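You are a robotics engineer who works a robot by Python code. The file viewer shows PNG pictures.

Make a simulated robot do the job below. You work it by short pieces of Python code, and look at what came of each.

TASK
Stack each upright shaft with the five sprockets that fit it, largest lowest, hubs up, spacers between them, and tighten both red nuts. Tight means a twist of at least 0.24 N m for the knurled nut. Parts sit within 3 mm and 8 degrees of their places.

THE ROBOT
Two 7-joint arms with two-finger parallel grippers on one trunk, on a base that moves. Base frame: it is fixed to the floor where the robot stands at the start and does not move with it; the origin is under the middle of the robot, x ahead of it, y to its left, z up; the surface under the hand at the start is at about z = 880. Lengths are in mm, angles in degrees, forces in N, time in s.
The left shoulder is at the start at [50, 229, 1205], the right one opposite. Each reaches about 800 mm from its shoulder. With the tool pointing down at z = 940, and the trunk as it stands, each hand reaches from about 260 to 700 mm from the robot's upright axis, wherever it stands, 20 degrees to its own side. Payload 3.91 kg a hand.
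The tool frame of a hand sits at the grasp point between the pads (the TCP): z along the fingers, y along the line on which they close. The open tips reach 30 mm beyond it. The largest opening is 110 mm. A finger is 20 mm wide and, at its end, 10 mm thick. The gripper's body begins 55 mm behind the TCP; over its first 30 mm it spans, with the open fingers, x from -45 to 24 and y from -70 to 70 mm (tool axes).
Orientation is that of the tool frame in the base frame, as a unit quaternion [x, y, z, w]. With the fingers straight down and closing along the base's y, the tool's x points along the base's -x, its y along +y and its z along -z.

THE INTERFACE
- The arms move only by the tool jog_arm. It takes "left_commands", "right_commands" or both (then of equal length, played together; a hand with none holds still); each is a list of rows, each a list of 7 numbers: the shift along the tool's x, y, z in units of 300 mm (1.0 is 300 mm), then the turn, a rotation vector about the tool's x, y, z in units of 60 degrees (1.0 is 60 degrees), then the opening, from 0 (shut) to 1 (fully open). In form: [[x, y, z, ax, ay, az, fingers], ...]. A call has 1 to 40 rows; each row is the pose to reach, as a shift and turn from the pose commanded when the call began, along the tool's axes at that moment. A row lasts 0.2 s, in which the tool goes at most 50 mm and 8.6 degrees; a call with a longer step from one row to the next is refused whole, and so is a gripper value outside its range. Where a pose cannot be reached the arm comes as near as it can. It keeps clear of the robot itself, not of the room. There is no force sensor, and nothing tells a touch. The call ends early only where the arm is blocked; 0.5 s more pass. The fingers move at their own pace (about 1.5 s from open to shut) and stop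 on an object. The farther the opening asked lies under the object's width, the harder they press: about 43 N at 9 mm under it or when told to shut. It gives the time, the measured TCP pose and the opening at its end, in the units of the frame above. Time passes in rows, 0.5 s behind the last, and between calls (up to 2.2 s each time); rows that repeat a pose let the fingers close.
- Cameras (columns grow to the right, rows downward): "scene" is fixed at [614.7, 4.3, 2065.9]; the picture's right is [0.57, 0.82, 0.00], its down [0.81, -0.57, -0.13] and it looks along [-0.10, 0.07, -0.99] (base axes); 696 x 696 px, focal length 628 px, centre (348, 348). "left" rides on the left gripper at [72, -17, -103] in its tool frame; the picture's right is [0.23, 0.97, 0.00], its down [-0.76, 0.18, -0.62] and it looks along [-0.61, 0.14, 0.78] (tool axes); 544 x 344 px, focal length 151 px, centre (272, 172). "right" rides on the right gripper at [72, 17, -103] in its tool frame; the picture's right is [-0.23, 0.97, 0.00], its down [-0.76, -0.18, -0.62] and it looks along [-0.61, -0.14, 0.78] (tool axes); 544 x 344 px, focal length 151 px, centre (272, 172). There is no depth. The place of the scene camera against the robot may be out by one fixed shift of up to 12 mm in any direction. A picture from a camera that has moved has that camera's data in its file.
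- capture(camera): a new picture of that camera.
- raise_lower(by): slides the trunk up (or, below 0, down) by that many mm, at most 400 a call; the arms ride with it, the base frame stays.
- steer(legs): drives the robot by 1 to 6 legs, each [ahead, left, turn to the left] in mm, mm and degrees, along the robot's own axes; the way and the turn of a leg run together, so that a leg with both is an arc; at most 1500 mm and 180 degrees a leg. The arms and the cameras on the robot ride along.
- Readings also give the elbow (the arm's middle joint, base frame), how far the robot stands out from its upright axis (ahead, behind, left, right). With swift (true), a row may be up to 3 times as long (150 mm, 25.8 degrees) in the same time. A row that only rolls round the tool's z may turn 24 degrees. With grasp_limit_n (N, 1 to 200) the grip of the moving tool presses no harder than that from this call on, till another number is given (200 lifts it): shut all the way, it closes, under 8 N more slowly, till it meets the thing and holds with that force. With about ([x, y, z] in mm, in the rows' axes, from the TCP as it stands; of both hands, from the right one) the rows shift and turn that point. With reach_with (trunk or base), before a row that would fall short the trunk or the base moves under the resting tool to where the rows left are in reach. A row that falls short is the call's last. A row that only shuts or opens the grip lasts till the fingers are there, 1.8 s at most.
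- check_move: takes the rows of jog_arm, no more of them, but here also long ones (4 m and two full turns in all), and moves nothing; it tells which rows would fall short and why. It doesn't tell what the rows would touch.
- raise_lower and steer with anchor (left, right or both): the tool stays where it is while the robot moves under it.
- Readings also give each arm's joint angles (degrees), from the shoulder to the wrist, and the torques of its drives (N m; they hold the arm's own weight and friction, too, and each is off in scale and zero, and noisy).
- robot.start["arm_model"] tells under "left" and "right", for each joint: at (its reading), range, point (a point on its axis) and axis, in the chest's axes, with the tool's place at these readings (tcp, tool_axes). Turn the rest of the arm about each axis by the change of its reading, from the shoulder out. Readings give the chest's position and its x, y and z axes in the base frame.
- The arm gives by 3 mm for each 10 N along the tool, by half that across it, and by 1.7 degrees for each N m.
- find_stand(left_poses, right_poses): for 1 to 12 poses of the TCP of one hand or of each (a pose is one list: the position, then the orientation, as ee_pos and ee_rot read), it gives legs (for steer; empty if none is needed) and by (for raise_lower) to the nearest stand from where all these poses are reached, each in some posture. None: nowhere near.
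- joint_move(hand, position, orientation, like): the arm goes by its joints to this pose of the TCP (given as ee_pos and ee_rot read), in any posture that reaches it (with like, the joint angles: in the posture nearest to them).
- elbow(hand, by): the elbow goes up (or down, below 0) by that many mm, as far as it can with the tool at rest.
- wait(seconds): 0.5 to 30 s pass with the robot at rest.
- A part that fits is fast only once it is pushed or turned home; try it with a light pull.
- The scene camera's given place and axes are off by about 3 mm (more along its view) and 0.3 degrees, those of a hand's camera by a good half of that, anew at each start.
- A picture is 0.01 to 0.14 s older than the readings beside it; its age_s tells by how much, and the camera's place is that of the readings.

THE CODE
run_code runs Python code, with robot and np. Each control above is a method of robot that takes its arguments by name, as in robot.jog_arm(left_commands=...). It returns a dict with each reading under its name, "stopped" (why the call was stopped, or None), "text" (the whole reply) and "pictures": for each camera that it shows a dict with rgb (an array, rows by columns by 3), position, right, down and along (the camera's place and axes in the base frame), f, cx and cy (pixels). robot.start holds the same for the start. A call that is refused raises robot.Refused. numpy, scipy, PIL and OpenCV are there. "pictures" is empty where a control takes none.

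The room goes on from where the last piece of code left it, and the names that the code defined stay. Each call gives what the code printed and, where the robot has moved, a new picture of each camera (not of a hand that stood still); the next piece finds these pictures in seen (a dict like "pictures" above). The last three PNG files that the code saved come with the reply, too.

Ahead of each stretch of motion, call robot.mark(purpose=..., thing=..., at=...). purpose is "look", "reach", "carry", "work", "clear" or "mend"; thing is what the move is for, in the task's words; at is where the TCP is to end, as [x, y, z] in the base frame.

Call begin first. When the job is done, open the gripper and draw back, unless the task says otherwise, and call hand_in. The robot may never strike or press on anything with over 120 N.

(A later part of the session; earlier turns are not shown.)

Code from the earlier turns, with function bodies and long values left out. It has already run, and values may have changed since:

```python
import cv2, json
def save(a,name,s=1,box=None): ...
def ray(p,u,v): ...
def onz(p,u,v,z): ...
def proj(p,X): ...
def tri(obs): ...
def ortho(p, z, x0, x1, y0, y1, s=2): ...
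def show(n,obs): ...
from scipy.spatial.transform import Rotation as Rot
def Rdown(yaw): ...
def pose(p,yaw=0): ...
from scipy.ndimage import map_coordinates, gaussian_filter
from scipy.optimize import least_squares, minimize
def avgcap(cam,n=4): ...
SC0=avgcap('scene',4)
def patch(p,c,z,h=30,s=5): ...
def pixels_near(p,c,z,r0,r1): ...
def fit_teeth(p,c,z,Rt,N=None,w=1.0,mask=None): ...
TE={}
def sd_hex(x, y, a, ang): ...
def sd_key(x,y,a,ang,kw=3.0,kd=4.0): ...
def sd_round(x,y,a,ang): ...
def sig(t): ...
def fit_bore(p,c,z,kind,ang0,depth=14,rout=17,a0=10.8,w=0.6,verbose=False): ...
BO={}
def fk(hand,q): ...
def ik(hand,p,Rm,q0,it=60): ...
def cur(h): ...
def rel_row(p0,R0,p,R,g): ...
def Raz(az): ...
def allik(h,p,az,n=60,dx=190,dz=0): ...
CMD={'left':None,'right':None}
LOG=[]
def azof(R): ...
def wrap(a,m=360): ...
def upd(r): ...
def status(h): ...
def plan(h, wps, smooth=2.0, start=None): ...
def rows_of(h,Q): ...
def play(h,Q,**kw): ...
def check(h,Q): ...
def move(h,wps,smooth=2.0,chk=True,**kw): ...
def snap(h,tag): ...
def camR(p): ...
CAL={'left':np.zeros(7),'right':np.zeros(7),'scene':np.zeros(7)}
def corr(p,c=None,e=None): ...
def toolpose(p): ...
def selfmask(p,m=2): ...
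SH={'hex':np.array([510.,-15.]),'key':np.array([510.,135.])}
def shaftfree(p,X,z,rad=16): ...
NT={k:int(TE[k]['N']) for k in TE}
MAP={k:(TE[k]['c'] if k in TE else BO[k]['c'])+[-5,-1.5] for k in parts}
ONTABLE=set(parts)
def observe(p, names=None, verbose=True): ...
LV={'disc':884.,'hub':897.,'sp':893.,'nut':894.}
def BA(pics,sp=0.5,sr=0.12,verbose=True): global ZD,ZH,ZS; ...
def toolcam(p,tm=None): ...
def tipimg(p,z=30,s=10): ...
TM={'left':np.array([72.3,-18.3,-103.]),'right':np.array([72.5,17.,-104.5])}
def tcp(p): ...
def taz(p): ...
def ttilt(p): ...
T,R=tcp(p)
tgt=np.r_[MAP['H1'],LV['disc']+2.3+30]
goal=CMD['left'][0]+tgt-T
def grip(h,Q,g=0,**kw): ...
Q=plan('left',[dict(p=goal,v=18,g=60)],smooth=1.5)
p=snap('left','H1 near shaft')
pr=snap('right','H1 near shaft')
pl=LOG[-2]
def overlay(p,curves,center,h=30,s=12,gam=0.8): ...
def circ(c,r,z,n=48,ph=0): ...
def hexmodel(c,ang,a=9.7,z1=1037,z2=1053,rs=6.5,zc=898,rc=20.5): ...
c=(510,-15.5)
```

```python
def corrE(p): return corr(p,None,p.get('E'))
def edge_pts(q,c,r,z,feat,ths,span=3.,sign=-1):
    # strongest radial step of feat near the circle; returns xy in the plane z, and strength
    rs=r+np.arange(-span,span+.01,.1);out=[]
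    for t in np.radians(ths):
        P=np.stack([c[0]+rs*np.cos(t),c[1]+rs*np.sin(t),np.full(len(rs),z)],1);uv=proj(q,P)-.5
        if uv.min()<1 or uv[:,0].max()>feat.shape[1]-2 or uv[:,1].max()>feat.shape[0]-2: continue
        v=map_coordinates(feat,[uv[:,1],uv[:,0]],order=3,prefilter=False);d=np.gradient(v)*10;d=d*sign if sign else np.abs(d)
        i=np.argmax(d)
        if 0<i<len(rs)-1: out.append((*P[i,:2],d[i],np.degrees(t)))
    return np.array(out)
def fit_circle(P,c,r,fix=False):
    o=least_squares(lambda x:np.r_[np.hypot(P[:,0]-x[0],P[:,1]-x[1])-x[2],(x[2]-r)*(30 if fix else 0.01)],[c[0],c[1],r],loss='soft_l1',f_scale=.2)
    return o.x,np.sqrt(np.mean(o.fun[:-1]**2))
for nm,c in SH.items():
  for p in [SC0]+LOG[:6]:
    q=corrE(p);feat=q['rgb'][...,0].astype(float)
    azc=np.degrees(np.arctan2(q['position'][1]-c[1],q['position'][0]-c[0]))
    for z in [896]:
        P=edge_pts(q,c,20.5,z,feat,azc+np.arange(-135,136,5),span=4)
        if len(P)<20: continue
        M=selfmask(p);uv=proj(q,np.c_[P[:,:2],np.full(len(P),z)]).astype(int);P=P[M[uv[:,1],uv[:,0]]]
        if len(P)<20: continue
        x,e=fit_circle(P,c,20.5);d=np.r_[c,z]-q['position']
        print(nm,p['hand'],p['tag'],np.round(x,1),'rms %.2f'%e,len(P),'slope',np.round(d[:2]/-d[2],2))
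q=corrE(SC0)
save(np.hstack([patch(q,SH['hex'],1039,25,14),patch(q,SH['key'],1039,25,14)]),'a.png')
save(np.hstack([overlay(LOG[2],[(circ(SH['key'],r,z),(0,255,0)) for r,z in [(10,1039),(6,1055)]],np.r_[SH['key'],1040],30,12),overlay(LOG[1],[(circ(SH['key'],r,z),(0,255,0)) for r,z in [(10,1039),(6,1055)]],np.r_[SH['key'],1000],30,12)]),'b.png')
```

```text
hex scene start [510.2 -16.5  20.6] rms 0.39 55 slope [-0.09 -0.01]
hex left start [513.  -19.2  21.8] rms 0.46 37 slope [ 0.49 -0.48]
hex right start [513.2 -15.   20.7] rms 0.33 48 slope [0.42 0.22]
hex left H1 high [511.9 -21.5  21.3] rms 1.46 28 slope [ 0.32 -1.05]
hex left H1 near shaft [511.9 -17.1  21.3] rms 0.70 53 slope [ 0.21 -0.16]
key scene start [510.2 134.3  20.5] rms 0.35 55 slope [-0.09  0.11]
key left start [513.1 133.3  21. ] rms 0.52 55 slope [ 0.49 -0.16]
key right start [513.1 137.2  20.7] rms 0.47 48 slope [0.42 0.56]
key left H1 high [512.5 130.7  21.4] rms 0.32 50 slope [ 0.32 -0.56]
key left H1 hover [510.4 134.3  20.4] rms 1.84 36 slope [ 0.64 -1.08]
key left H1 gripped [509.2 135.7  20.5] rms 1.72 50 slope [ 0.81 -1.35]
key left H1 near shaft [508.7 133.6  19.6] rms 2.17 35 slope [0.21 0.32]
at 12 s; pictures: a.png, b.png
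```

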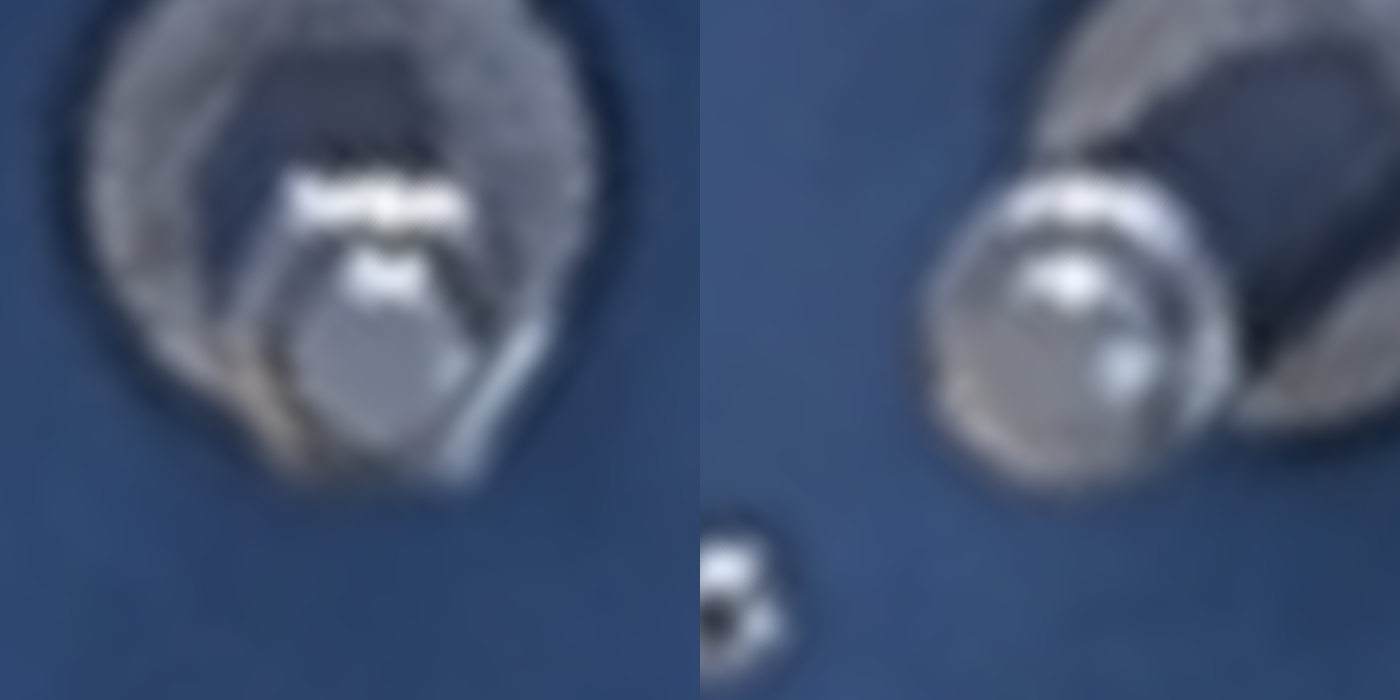

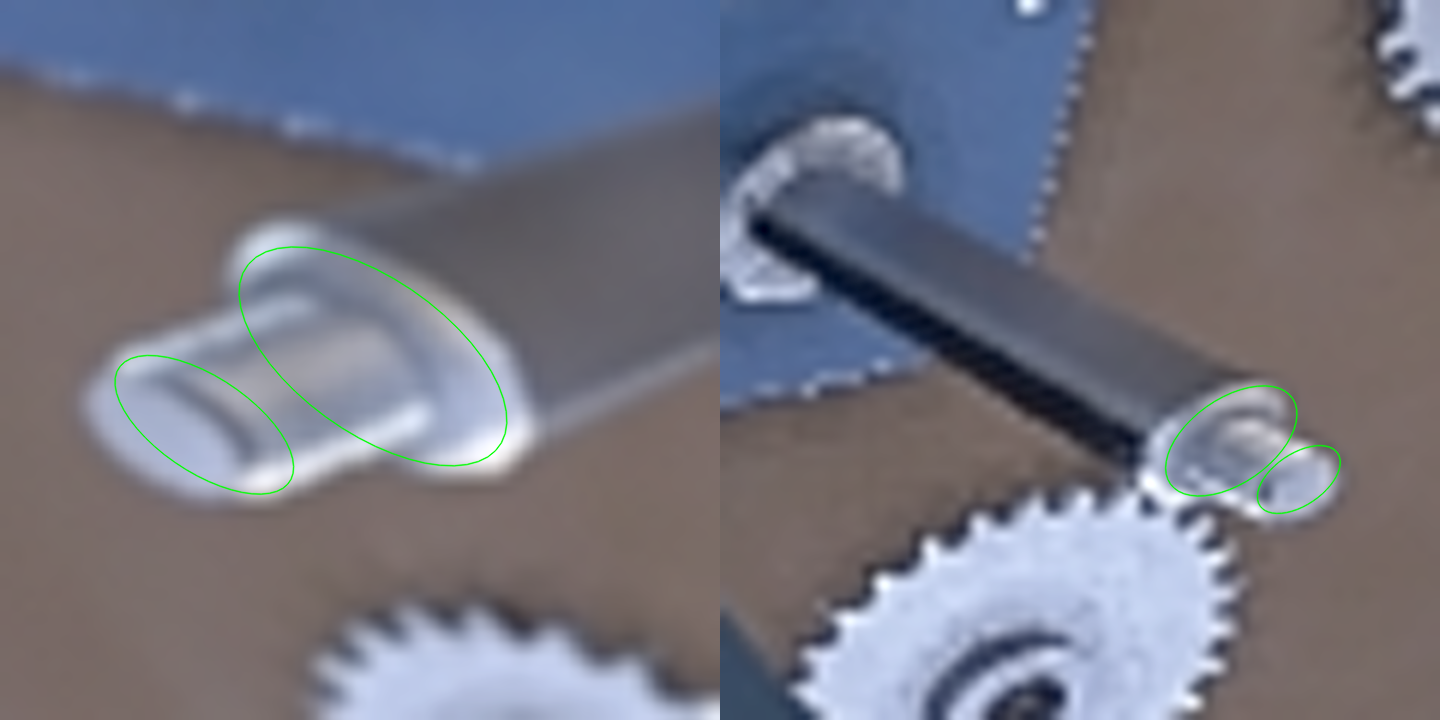

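```python
SH['hex']=np.array([510.7,-16.4]);SH['key']=np.array([510.8,133.9])
HELD={}
def inhand(p,verbose=True,bore=True):
    # centre (xy), angle and bottom z of the held part in this picture
    h=p['hand'];H=HELD[h];k=H['k'];q=corr(p);T,R=tcp(p);M=selfmask(p,1.5)
    dz=T[2]-H['z0'];c=(T+R@H['off'])[:2];ang=H['ang']+wrap(taz(p)-H['az0']);out={'pred':c.copy(),'pang':ang}
    kind='hex' if k[0] in 'Hd' else 'key' if k[0] in 'Kb' else 'round'
    if k in TE:
        t=fit_teeth(q,c,LV['disc']+dz,TE[k]['R']+3,N=NT[k],w=1,mask=lambda U,V,X:M[V,U])
        out['teeth']=t['c'];out['tang']=ang+wrap(t['ph']-ang,360/NT[k]);out['R']=t['R']
    if bore:
        z=(LV['hub'] if k in TE else LV['sp'] if k[0]!='n' else LV['nut'])
        b=fit_bore(q,c,z+dz,kind,ang+30 if kind=='hex' else ang,depth=z-LV['disc']+5,a0=BO[k]['a'],w=.5,rout=16)
        out['bore']=b['c'];out['bang']=ang+wrap(b['ang']-(30 if kind=='hex' else 0)-ang,60 if kind=='hex' else 360);out['a']=b['a']
    out['bottom']=LV['disc']-5+dz
    if verbose: print('TCP',np.round(T,2),'az %.2f'%taz(p),'tilt',ttilt(p),{a:np.round(b,2).tolist() for a,b in out.items()})
    return out
def hold(p,k,c,ang):
    T,R=tcp(p);HELD[p['hand']]=dict(k=k,z0=T[2],az0=taz(p),off=R.T@(np.r_[c,T[2]-28]-T),ang=ang);ONTABLE.discard(k)
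    print('held',k,'off',np.round(HELD[p['hand']]['off'],2),'z0',round(T[2],2))
hold(LOG[4],'H1',MAP['H1'],45.0);inhand(LOG[4]);o=inhand(pl)
d=SH['hex']-o['teeth'];da=wrap(0-o['tang'],60);print(d,da)
c0,a0=CMD['left'];T,_=tcp(pl)
goal=c0+np.r_[d,1081.5-T[2]]
robot.mark(purpose='carry',thing='largest hex-bore sprocket',at=[float(v) for v in goal])
r=move('left',[dict(p=np.r_[goal[:2],c0[2]],az=a0+da,v=30),dict(p=goal,n=1.5,v=12)],smooth=1.2)
p=snap('left','H1 over');o=inhand(p);print('err',SH['hex']-o['teeth'],wrap(-o['tang'],60))
save(overlay(p,hexmodel(SH['hex'],30,10,1039,1056,6)[:2],np.r_[SH['hex'],1055],35,14),'a.png')
```

```text
held H1 off [ 0.19  0.21 28.  ] z0 917.18
TCP [480.86 321.48 917.18] az -179.95 tilt [-0.19  0.12] {'pred': [480.58, 321.75], 'pang': 45.0, 'teeth': [480.78, 321.61], 'tang': 44.85, 'R': 60.79, 'bore': [480.49, 321.64], 'bang': 45.65, 'a': 10.37, 'bottom': 880.68}
TCP [ 508.36   72.87 1103.1 ] az -163.82 tilt [-0.02  0.06] {'pred': [508.11, 73.05], 'pang': 61.13, 'teeth': [508.33, 73.09], 'tang': 61.13, 'R': 60.46, 'bore': [508.06, 72.82], 'bang': 61.24, 'a': 10.57, 'bottom': 1066.59}
[  2.3701069  -89.48783184] -1.1259552754678026
left meas [ 506.9  -17.4 1083.9] az -164.9 tilt [-0.24  0.08] w 39.3 q [ 107    5 -104   70  110  -85   77] tq [18.6, 2.53, 5.44, -2.15, 0.01, -0.11, -0.04] | meas-cmd [0.5 0.1 0.5] daz 0.2 | chest [-0.5, -0.6, 1203.9] t 13.5 stopped None
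TCP [ 507.89  -15.67 1083.56] az -164.74 tilt [-0.12  0.01] {'pred': [507.6, -15.51], 'pang': 60.21, 'teeth': [507.85, -15.67], 'tang': 60.03, 'R': 60.5, 'bore': [507.81, -15.7], 'bang': 61.05, 'a': 10.47, 'bottom': 1047.05}
err [ 2.84842659 -0.73046602] -0.03304440715369594
at 14 s; pictures: scene, left, a.png
```

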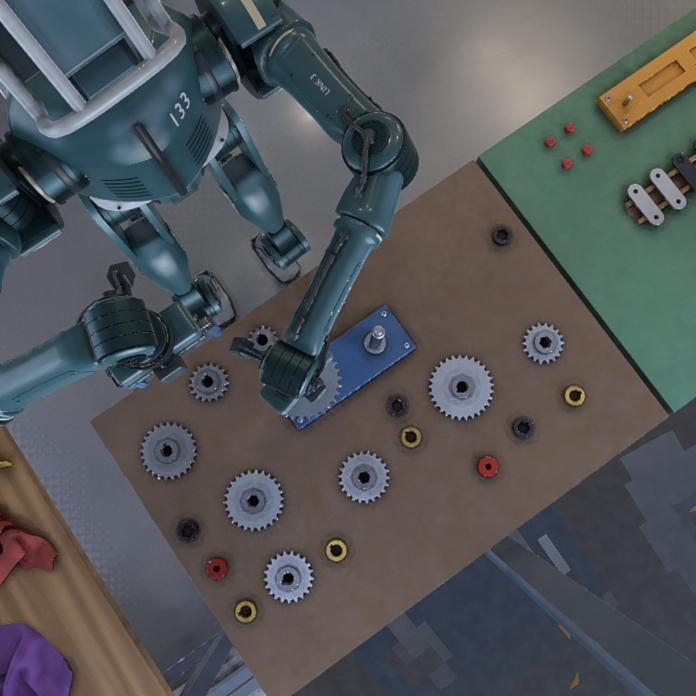

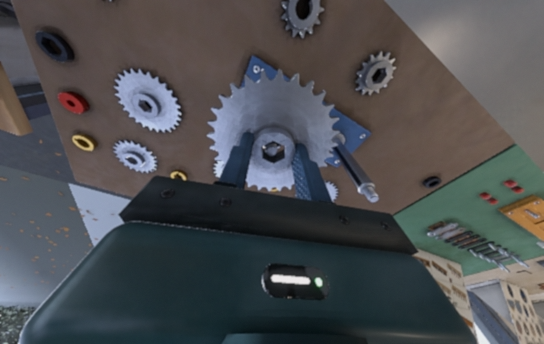

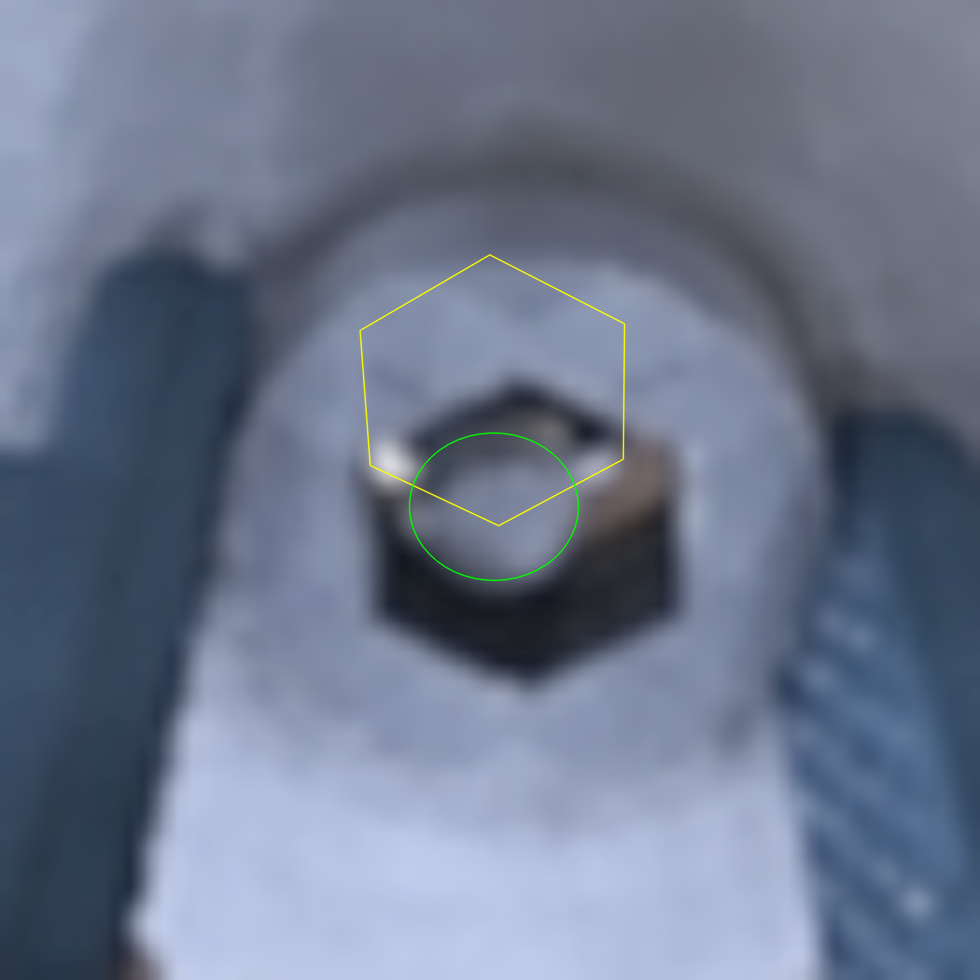

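```python
def engage(h,d,dz,da=0,pre=3,tag='engaged',v=5):
    c0,a0=CMD[h];g1=c0+np.r_[d,-pre];g2=c0+np.r_[d,-dz]
    r=move(h,[dict(p=g1,az=a0+da,n=1.5),dict(p=g2,v=v)],smooth=1)
    return snap(h,tag)
robot.mark(purpose='carry',thing='largest hex-bore sprocket',at=[510.7,-16.4,1069])
p=engage('left',SH['hex']-o['teeth'],14.5,tag='H1 engaged');o=inhand(p);print('err',SH['hex']-o['teeth'],wrap(-o['tang'],60),'cmd',CMD['left'])
save(overlay(p,hexmodel(SH['hex'],30,10,1039,1056,6)[:2],np.r_[SH['hex'],1055],35,14),'a.png')
```

```text
left meas [ 510.   -16.8 1072.1] az -165.2 tilt [0.34 0.04] w 39.3 q [ 106    5 -104   69  109  -84   76] tq [13.12, -0.38, 3.9, -0.04, 0.67, -0.08, 0.03] | meas-cmd [0.8 1.4 3.2] daz -0.1 | chest [-0.1, 0.3, 1205.1] t 14.8 stopped None
TCP [ 510.88  -14.55 1074.43] az -165.10 tilt [0.36 0.19] {'pred': [510.82, -14.3], 'pang': 59.85, 'teeth': [511.09, -14.4], 'tang': 59.66, 'R': 60.6, 'bore': [511.56, -14.07], 'bang': 61.15, 'a': 11.04, 'bottom': 1037.92}
err [-0.38530143 -1.99579524] 0.34041837749261816 cmd (array([ 509.21853348,  -18.21829786, 1068.90484389]), np.float64(194.8740447245322))
at 15 s; pictures: scene, left, a.png
```

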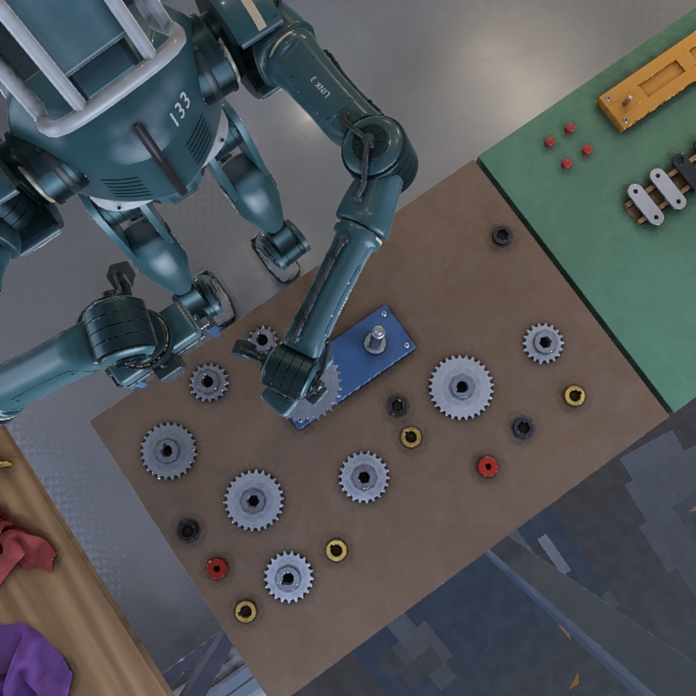

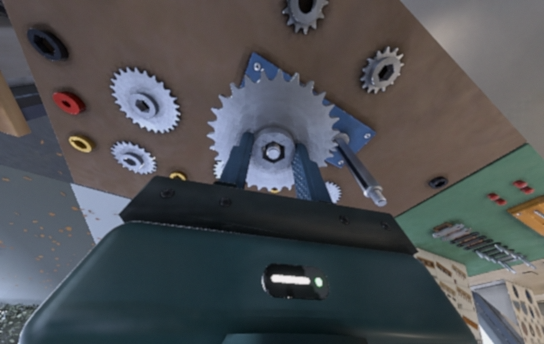

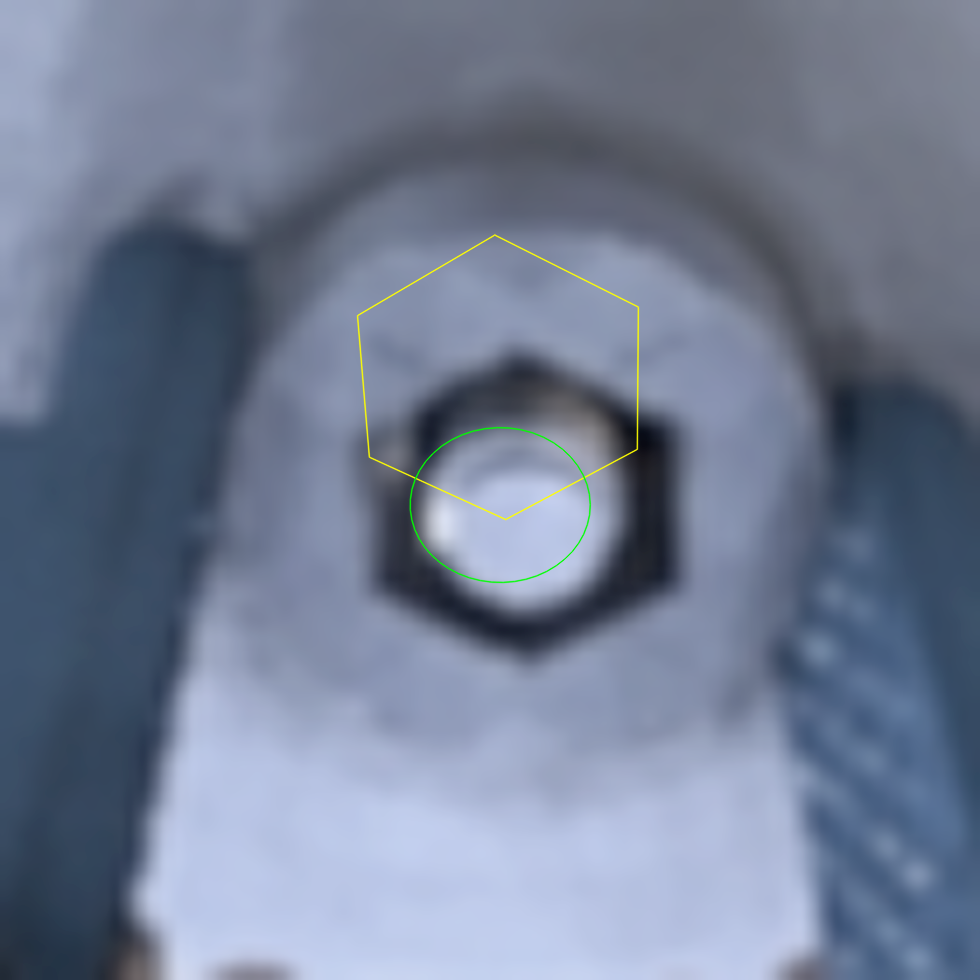

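```python
def pnp(p,names=None,verbose=True,sp=1.5,sr=.5):
    obs=observe(p,names,verbose=False)
    X=np.array([np.r_[MAP[o['k']],LV[o['lvl']]] for o in obs]);uv=np.array([o['uv'] for o in obs])
    s=np.array([(0.05 if o['lvl']=='disc' else 0.1)*(1+(o['obl']/40)**2) for o in obs])
    f=lambda e:np.r_[((proj(corr(p,None,e),X)-uv)/s[:,None]).ravel(),e/np.r_[[sp]*3,[sr]*3]]
    o=least_squares(f,np.zeros(6),loss='soft_l1',f_scale=2);p['E']=o.x
    q0,q1=corr(p),corrE(p);T,R=tcp(p);P=T+R@[0,0,28];dP=q1['position']+camR(q1)@camR(q0).T@(P-q0['position'])-P
    C=np.linalg.inv(o.jac.T@o.jac)
    if verbose: print(p['tag'],len(obs),'E',np.round(o.x,2),'sd',np.round(np.sqrt(np.diag(C)),2),'shift at part',np.round(dP,2),'rms %.2f'%np.sqrt(np.mean(o.fun**2)))
    return dP
names=['H2','K3','H5','K5','b4','n2','K4','K2']
for q in [pl,LOG[-2],LOG[-1]]: pnp(q,names)
observe(LOG[-1],names);
ims=[overlay(dict(q,position=q['position']),[(circ(SH['key'],r,z),(0,255,0)) for r,z in [(10,1039),(6,1056)]],np.r_[SH['key'],1010],40,9) for q in LOG[-2:]]
save(np.hstack(ims),'a.png')
```

```text
H1 near shaft 7 E [ 0.1  -0.23  0.11  0.1  -0.06  0.06] sd [0.69 0.86 0.46 0.13 0.12 0.02] shift at part [0.2  0.07 0.25] rms 0.77
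H1 over 8 E [-0.49 -1.   -0.26  0.19 -0.07 -0.03] sd [0.68 0.6  0.25 0.11 0.12 0.02] shift at part [-0.32 -0.61 -0.07] rms 0.65
H1 engaged 7 E [-0.05 -1.15 -1.06 -0.13  0.01 -0.09] sd [0.66 0.96 0.25 0.15 0.13 0.03] shift at part [-0.03 -1.54 -1.16] rms 0.54
   left H1 engaged H2 disc obl 41 [0.9 1.6] R 52.8 ph 3.6
   left H1 engaged H2 hub obl 41 [0.5 1.6] R 10.0 ph 51.3
   left H1 engaged K3 disc obl 53 [1.4 1.9] R 43.0 ph 1.0
   left H1 engaged K3 hub obl 53 [0.7 2.4] R 9.7 ph 273.0
   left H1 engaged H5 disc obl 32 [-0.4  2.6] R 28.8 ph 9.2
   left H1 engaged H5 hub obl 32 [-0.5  2.3] R 10.3 ph 5.2
   left H1 engaged n2 nut obl 52 [ 3.5 -1.8] R 5.3 ph 0.0
at 15 s; pictures: a.png
```

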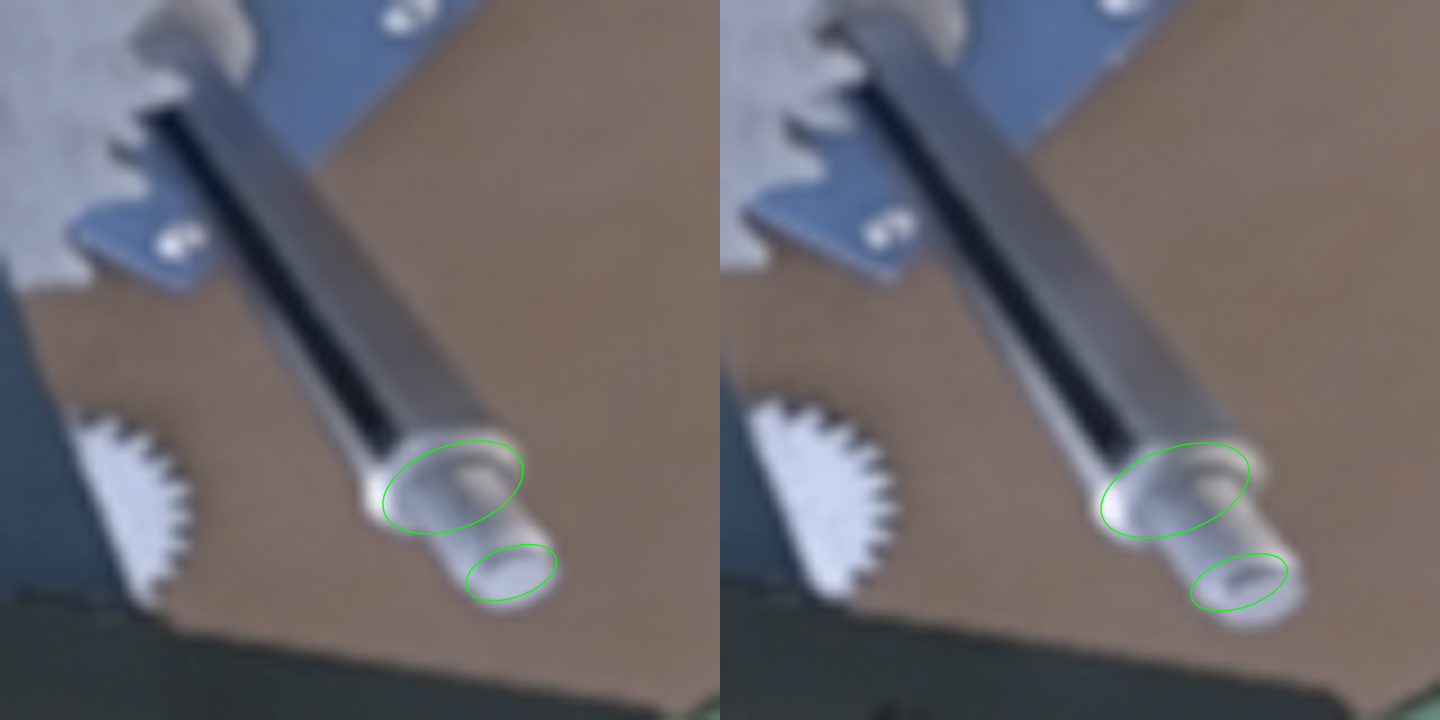

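```python
def shaft_unwrap(p,c,z0,z1,smax=18,ds=.1):
    q=corrE(p);d=c-q['position'][:2];D=np.linalg.norm(d);d/=D;n=np.array([-d[1],d[0]])
    s=np.arange(-smax,smax+1e-6,ds);zs=np.linspace(z1,z0,120)
    P=np.concatenate([np.broadcast_to((c+s[:,None]*n)[None],(len(zs),len(s),2)),np.broadcast_to(zs[:,None,None],(len(zs),len(s),1))],-1)
    uv=proj(q,P).astype(np.float32)-.5
    return s,cv2.remap(q['rgb'].astype(np.float32),uv[...,0],uv[...,1],cv2.INTER_CUBIC),np.degrees(np.arctan2(d[1],d[0])),D
s,im,azv,D=shaft_unwrap(pl,SH['hex'],900,1020)
print(azv,D)
def corner_s(ang,R,azv,D):
    t=np.radians(ang+60*np.arange(6)-azv);return np.round(R*np.sin(t)*D/(D+R*np.cos(t)),2),np.round(np.cos(t),2)
print(corner_s(30,11.55,azv,D))
for a,b in [(0,30),(30,60),(60,90)]:
    pr_=im[a:b].mean(0);g=np.linalg.norm(np.gradient(gaussian_filter(pr_,(2,0)),axis=0),axis=1)
    pk=[i for i in range(1,len(g)-1) if g[i]>g[i-1] and g[i]>=g[i+1] and g[i]>.25];print([(round(s[i],1),round(float(g[i]),2)) for i in pk])
save(np.clip(im*1.7,0,255).astype(np.uint8),'a.png',3)
```

```text
-37.58844159996626 83.96710962882992
(array([ 10.15,   9.99,  -1.77, -11.27,  -8.44,   1.34]), array([ 0.38, -0.61, -0.99, -0.38,  0.61,  0.99]))
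[(np.float64(-17.7), 0.25), (np.float64(-11.9), 2.77), (np.float64(-2.3), 1.55), (np.float64(-0.1), 0.65), (np.float64(3.1), 0.54), (np.float64(3.7), 0.57), (np.float64(4.3), 0.59), (np.float64(6.6), 0.52), (np.float64(9.8), 2.23), (np.float64(11.6), 0.29), (np.float64(13.2), 0.39), (np.float64(15.0), 0.77), (np.float64(17.5), 0.7)]
[(np.float64(-11.7), 1.46), (np.float64(-6.7), 0.27), (np.float64(-3.3), 0.47), (np.float64(-1.9), 0.44), (np.float64(6.9), 0.39), (np.float64(10.5), 1.03), (np.float64(15.1), 1.82), (np.float64(17.5), 0.84)]
[(np.float64(-15.7), 0.96), (np.float64(-13.9), 0.27), (np.float64(-13.2), 0.27), (np.float64(-11.1), 0.71), (np.float64(-7.0), 0.7), (np.float64(-1.7), 0.49), (np.float64(1.1), 0.54), (np.float64(3.5), 0.84), (np.float64(10.1), 5.59), (np.float64(12.6), 2.54), (np.float64(16.1), 2.89)]
at 15 s; pictures: a.png
```

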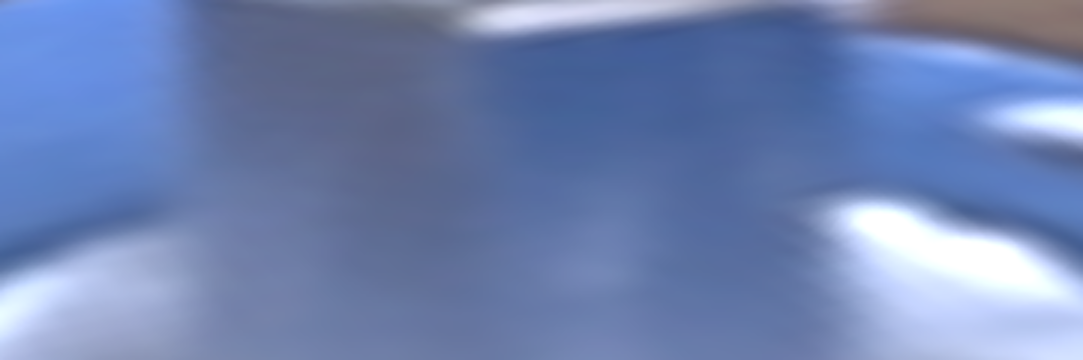

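```python
c0,a0=CMD['left']
robot.mark(purpose='work',thing='largest hex-bore sprocket',at=[510,-17.3,1068])
g=c0+[0.5,0.9,-0.5]
r=move('left',[dict(p=g,az=a0-2,n=2),dict(az=a0+2,n=3),dict(az=a0,n=2)],smooth=0.6)
p=snap('left','H1 engaged2');dP=pnp(p,names);o=inhand(p);print('err',SH['hex']-o['teeth']-dP[:2],wrap(-o['tang'],60),'bottom',o['bottom']+dP[2],'cmd',CMD['left'])
save(overlay(p,hexmodel(SH['hex']-dP[:2],30,10,1039-dP[2],1056-dP[2],6)[:2],np.r_[SH['hex'],1055],35,14),'a.png')
```

```text
left meas [ 510.1  -16.3 1072.1] az -165.1 tilt [ 0.29 -0.42] w 39.3 q [ 106    5 -104   70  109  -84   76] tq [12.61, 0.03, 3.34, -1.01, 0.13, -0.53, -0.17] | meas-cmd [0.4 1.  3.7] daz 0.1 | chest [-0.4, 0.2, 1204.9] t 16.6 stopped None
H1 engaged2 7 E [-2.2  -3.47 -1.5   0.33 -0.17  0.19] sd [0.76 1.83 0.26 0.29 0.16 0.04] shift at part [-1.94 -2.48 -1.1 ] rms 1.49
TCP [ 513.18  -14.88 1074.75] az -164.98 tilt [ 0.18 -0.4 ] {'pred': [513.03, -14.92], 'pang': 59.97, 'teeth': [513.42, -15.06], 'tang': 59.89, 'R': 60.52, 'bore': [513.64, -14.73], 'bang': 59.91, 'a': 10.91, 'bottom': 1038.24}
err [-0.77406345  1.14230036] 0.10872807656596706 bottom 1037.138898295583 cmd (array([ 509.71853348,  -17.31829786, 1068.40484389]), np.float64(194.8740447245322))
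at 17 s; pictures: scene, a.png
```

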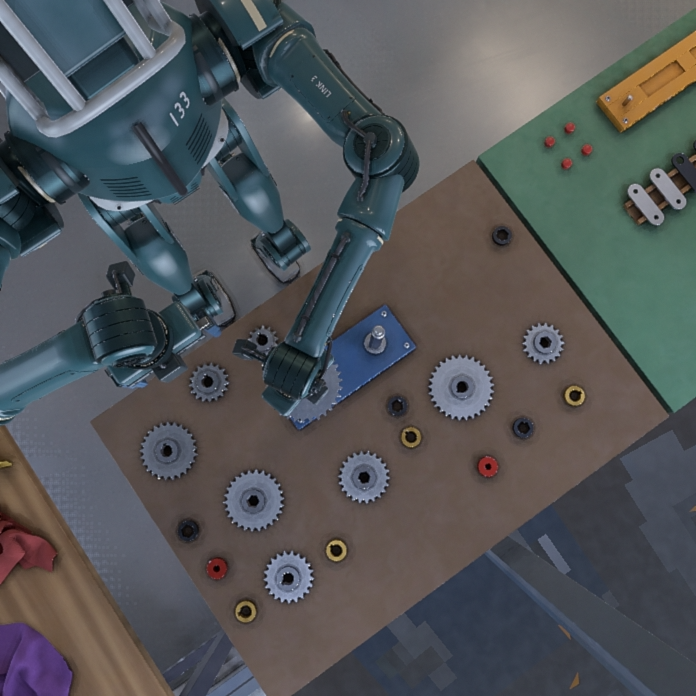

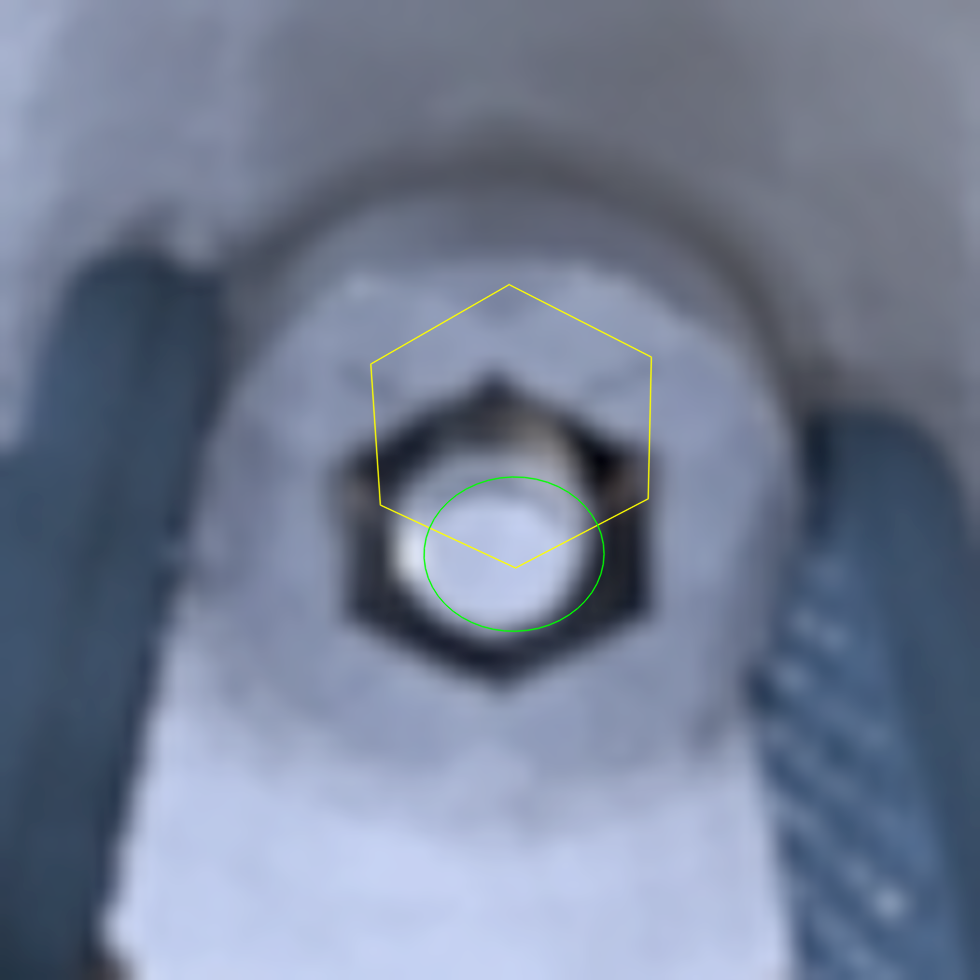

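```python
_corr=corr
def pnp2(p,names,verbose=True):
    # iterate the observation with the improved pose
    for it in range(3):
        q=corrE(p);pp=dict(p)
        # a stand-in picture whose plain correction gives the improved pose
        c=CAL[p['hand']];R=camR(q)@Rot.from_rotvec(np.radians(c[3:6])).as_matrix().T
        pp['right'],pp['down'],pp['along']=R.T;pp['position']=q['position']-R@c[:3]
        obs=observe(pp,names,verbose=False);p['obs']=obs
        X=np.array([np.r_[MAP[o['k']],LV[o['lvl']]] for o in obs]);uv=np.array([o['uv'] for o in obs])
        s=np.array([(0.05 if o['lvl']=='disc' else 0.1 if o['lvl']=='hub' else .2)*(1+(o['obl']/40)**2) for o in obs])
        f=lambda e:np.r_[((proj(corr(p,None,e),X)-uv)/s[:,None]).ravel(),e/np.r_[[1.0]*3,[.2]*3]]
        o=least_squares(f,np.zeros(6),loss='soft_l1',f_scale=2);p['E']=o.x
    q0,q1=corr(p),corrE(p);T,R=tcp(p);P=T+R@[0,0,28];dP=q1['position']+camR(q1)@camR(q0).T@(P-q0['position'])-P
    if verbose: print(p['tag'],len(obs),'E',np.round(o.x,2),'shift at part',np.round(dP,2),'rms %.2f'%np.sqrt(np.mean(o.fun**2)))
    return dP
for q in [pl]+LOG[-3:]: dP=pnp2(q,names); o=inhand(q,False); print('   part',np.round(o['teeth']+dP[:2],2),round(o['bottom']+dP[2],2), 'ee',q['ee'][0])
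q=corrE(pl);T,_=tcp(pl);zt=LV['hub']+T[2]-HELD['left']['z0'];c=T[:2]
ims=[]
for dep in [17,20]:
    ims.append(overlay(pl,[(circ(inhand(pl,False)['bore'],10.4/.866,zt-d,6,31.1),(255,255,0)) for d in [0,dep]],np.r_[c,zt],22,16))
save(np.hstack(ims),'a.png')
def ov(p,curves,center,h,s,gam=.8):
    global corr
    q=corrE(p);corr=lambda p_,*a:q
    try: return overlay(p,curves,center,h,s,gam)
    finally: corr=_corr
cur_=lambda c:[(circ(c,r,z),(0,255,0)) for r,z in [(10.3,1036),(6,1056)]]
save(np.hstack([ov(LOG[i],cur_(SH['key']),np.r_[SH['key'],1042],20,18) for i in [2,-2]]),'b.png')
save(ov(pl,hexmodel(SH['hex']+[-.3,-.4],30,10,1036,1056,6)[:2],np.r_[SH['hex'],1042],20,24),'c.png')
```

```text
H1 near shaft 7 E [ 0.14  0.06  0.    0.06 -0.05  0.06] shift at part [0.21 0.25 0.09] rms 0.77
   part [508.54  73.34] 1066.68 ee [ 508.2   71.5 1103.1]
H1 over 8 E [-0.21 -0.64 -0.2   0.12 -0.01 -0.04] shift at part [-0.17 -0.41 -0.11] rms 0.67
   part [507.68 -16.08] 1046.94 ee [ 506.9  -17.4 1083.9]
H1 engaged 7 E [-0.07 -0.86 -1.08 -0.17  0.02 -0.1 ] shift at part [-0.06 -1.36 -1.21] rms 0.60
   part [511.03 -15.77] 1036.72 ee [ 510.   -16.8 1072.1]
H1 engaged2 7 E [-1.65 -0.4  -1.39 -0.15  0.02  0.14] shift at part [-1.78 -0.6  -1.51] rms 0.77
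   part [511.63 -15.66] 1036.73 ee [ 510.1  -16.3 1072.1]
at 17 s; pictures: a.png, b.png, c.png
```

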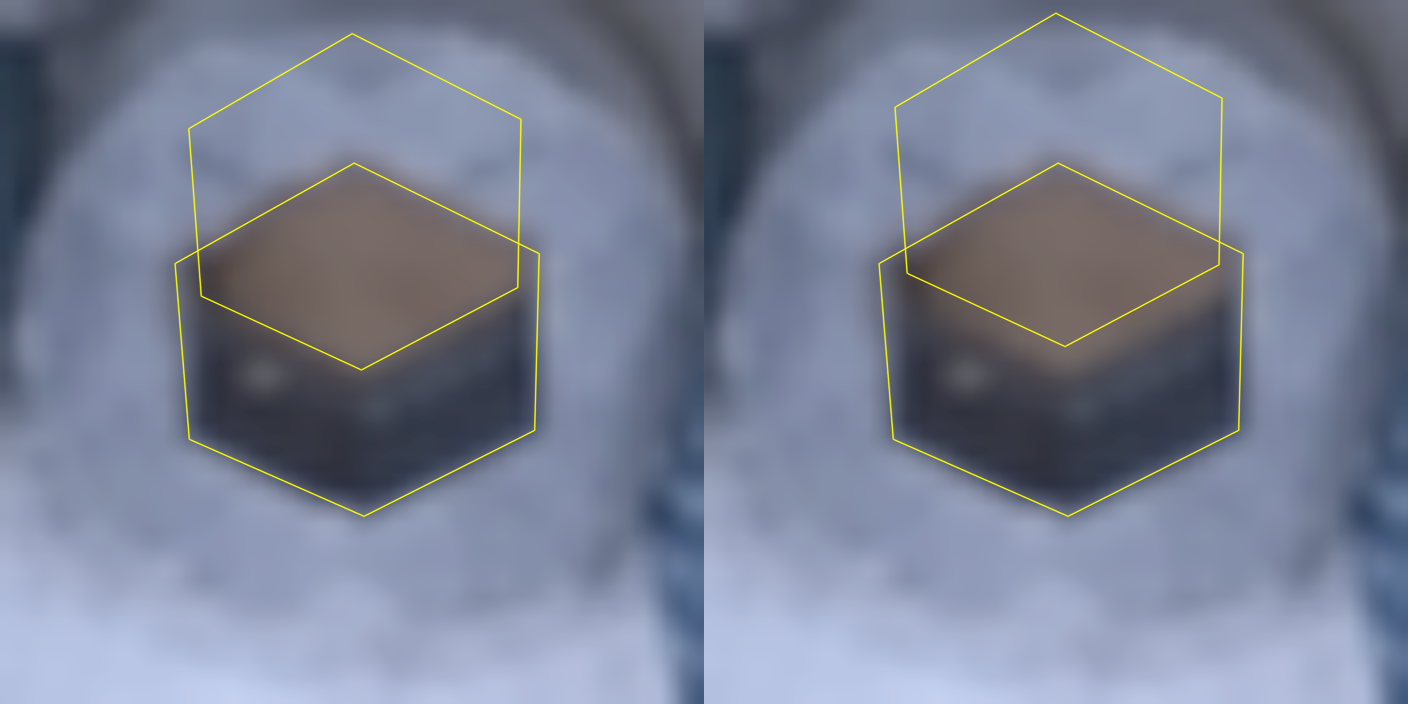

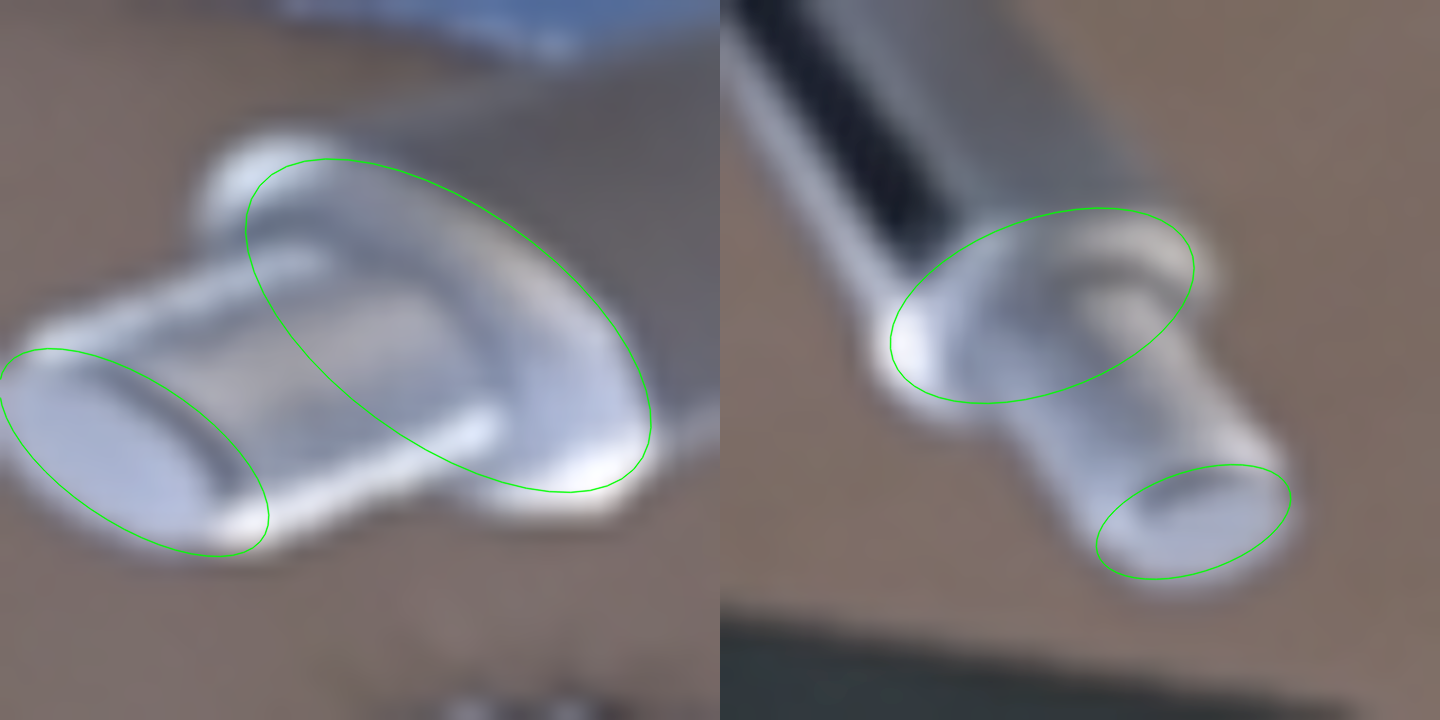

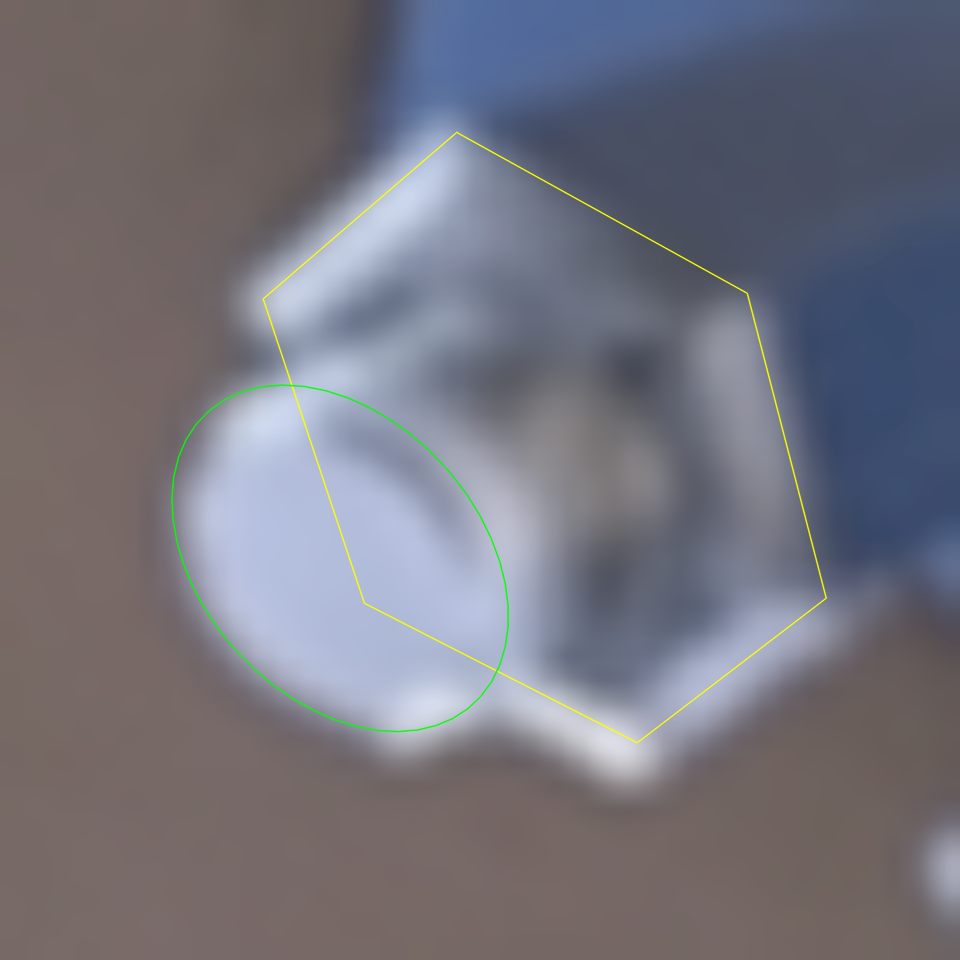

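```python
def stud_fit(p,c,z=1056,r=6,span=2.2,arc=115,E=True,show=None):
    q=corrE(p) if E else corr(p);feat=(q['rgb'].astype(float).mean(2))
    azc=np.degrees(np.arctan2(c[1]-q['position'][1],c[0]-q['position'][0]));c=np.array(c,float)
    for it in range(2):
        P=edge_pts(q,c,r,z,feat,azc+np.arange(-arc,arc+1,5),span=span);x,e=fit_circle(P,c,r);c=x[:2]
    return x,e
def stud_vs_bore(p,shaft):
    h=p['hand'];q=corrE(p);q0=corr(p);o=inhand(p,False)
    T,R=tcp(p);P=T+R@[0,0,28];dP=q['position']+camR(q)@camR(q0).T@(P-q0['position'])-P
    x,e=stud_fit(p,SH[shaft],arc=90)
    print(p['tag'],'stud',np.round(x,2),round(e,2),'teeth',np.round(o['teeth']+dP[:2],2),'pred',np.round(o['pred']+dP[:2],2),'stud-part',np.round(x[:2]-o['teeth']-dP[:2],2))
for q in LOG[-3:]: stud_vs_bore(q,'hex')
print('hex near',stud_fit(pl,SH['hex'],arc=80))
for i in [2,-3,-2,-1]:
    q=corrE(LOG[i]);d=np.r_[SH['key'],1056]-q['position'];print('key',LOG[i]['tag'],stud_fit(LOG[i],SH['key'],arc=80),np.round(d[:2]/-d[2],2))
q=corrE(SC0)
for nm in SH:
    feat=q['rgb'][...,0].astype(float);P=edge_pts(q,SH[nm],20.5,900,feat,np.arange(0,360,5),span=3);print(nm,'scene collar',fit_circle(P,SH[nm],20.5))
P=edge_pts(q,SH['key'],10.5,1037,feat,np.arange(0,360,5),span=3);print('scene key top',fit_circle(P,SH['key'],10.5))
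save(np.hstack([patch(corrE(q),SH['hex'],1055.3,18,18)[:648,:648] for q in LOG[-2:]]),'a.png')
```

```text
H1 over stud [510.78 -16.8    6.04] 0.31 teeth [507.68 -16.08] pred [507.43 -15.92] stud-part [ 3.1  -0.72]
H1 engaged stud [510.73 -16.01   6.05] 0.2 teeth [511.03 -15.77] pred [510.76 -15.66] stud-part [-0.3  -0.24]
H1 engaged2 stud [511.25 -16.09   6.  ] 0.14 teeth [511.63 -15.66] pred [511.25 -15.51] stud-part [-0.39 -0.44]
hex near (array([510.63323286, -16.29803244,   5.92236721]), np.float64(0.18055797639509236))
key H1 high (array([511.64784209, 131.78508716,   5.01450221]), np.float64(0.0846174108575565)) [ 0.68 -1.17]
key H1 over (array([511.89443549, 136.40003446,   4.98395195]), np.float64(0.07505264141486374)) [0.52 1.43]
key H1 engaged (array([511.29905933, 136.06717115,   5.0041288 ]), np.float64(0.11411055911366338)) [0.55 1.55]
key H1 engaged2 (array([512.09714955, 136.13813551,   4.95482374]), np.float64(0.14661412756966496)) [0.54 1.54]
hex scene collar (array([510.32276958, -16.54360863,  20.6476972 ]), np.float64(0.6970401330822376))
key scene collar (array([510.48149653, 133.98263033,  20.51714096]), np.float64(0.8009433723444898))
scene key top (array([511.24253957, 133.20752434,  11.08880779]), np.float64(0.2252520492381238))
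at 17 s; pictures: a.png
```

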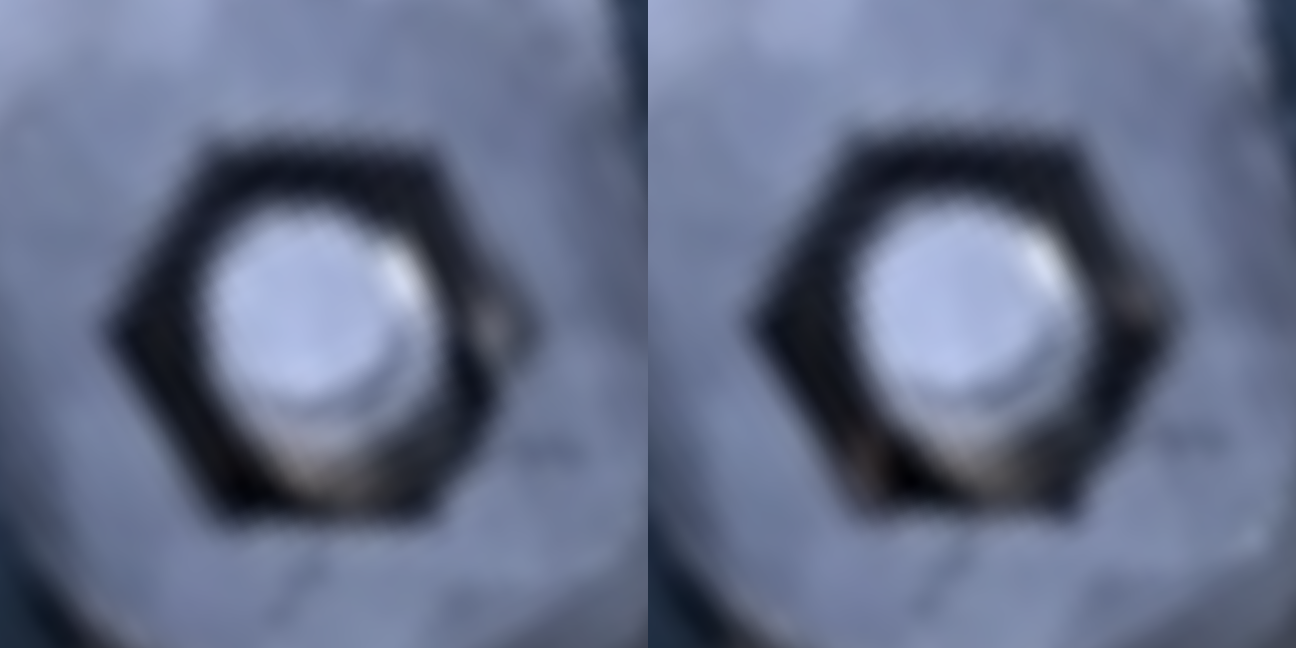

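```python
c0,a0=CMD['left']
robot.mark(purpose='work',thing='largest hex-bore sprocket',at=[508.2,-18.7,1067.5])
r=move('left',[dict(p=c0+[-1.5,-1.4,-0.8],n=3)],smooth=0.6)
p=snap('left','H1 engaged3');dP=pnp2(p,names);o=inhand(p);print('err',SH['hex']-o['teeth']-dP[:2],wrap(-o['tang'],60),'bottom',o['bottom']+dP[2],'cmd',CMD['left'])
stud_vs_bore(p,'hex')
save(patch(corrE(p),SH['hex'],o['bottom']+dP[2]+17.7,18,18),'a.png')
```

```text
left meas [ 509.9  -16.4 1072.1] az -164.9 tilt [ 0.39 -0.3 ] w 39.3 q [ 106    5 -104   70  109  -84   77] tq [11.74, -1.72, 3.32, -0.26, 0.66, -0.16, -0.04] | meas-cmd [1.7 2.3 4.5] daz 0.2 | chest [-0.4, 0.6, 1204.9] t 17.5 stopped None
H1 engaged3 7 E [-0.24 -0.7  -1.   -0.    0.02 -0.02] shift at part [-0.28 -0.73 -1.03] rms 1.22
TCP [ 511.12  -14.99 1074.36] az -164.96 tilt [ 0.43 -0.36] {'pred': [511.09, -15.01], 'pang': 59.99, 'teeth': [511.52, -15.12], 'tang': 59.88, 'R': 60.62, 'bore': [511.75, -14.8], 'bang': 60.46, 'a': 10.98, 'bottom': 1037.85}
err [-0.54656654 -0.54851719] 0.12390763943579941 bottom 1036.8249660056038 cmd (array([ 508.21853348,  -18.71829786, 1067.60484389]), np.float64(194.8740447245322))
H1 engaged3 stud [511.03 -16.23   5.91] 0.15 teeth [511.25 -15.85] pred [510.81 -15.74] stud-part [-0.21 -0.38]
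at 18 s; pictures: scene, a.png
```

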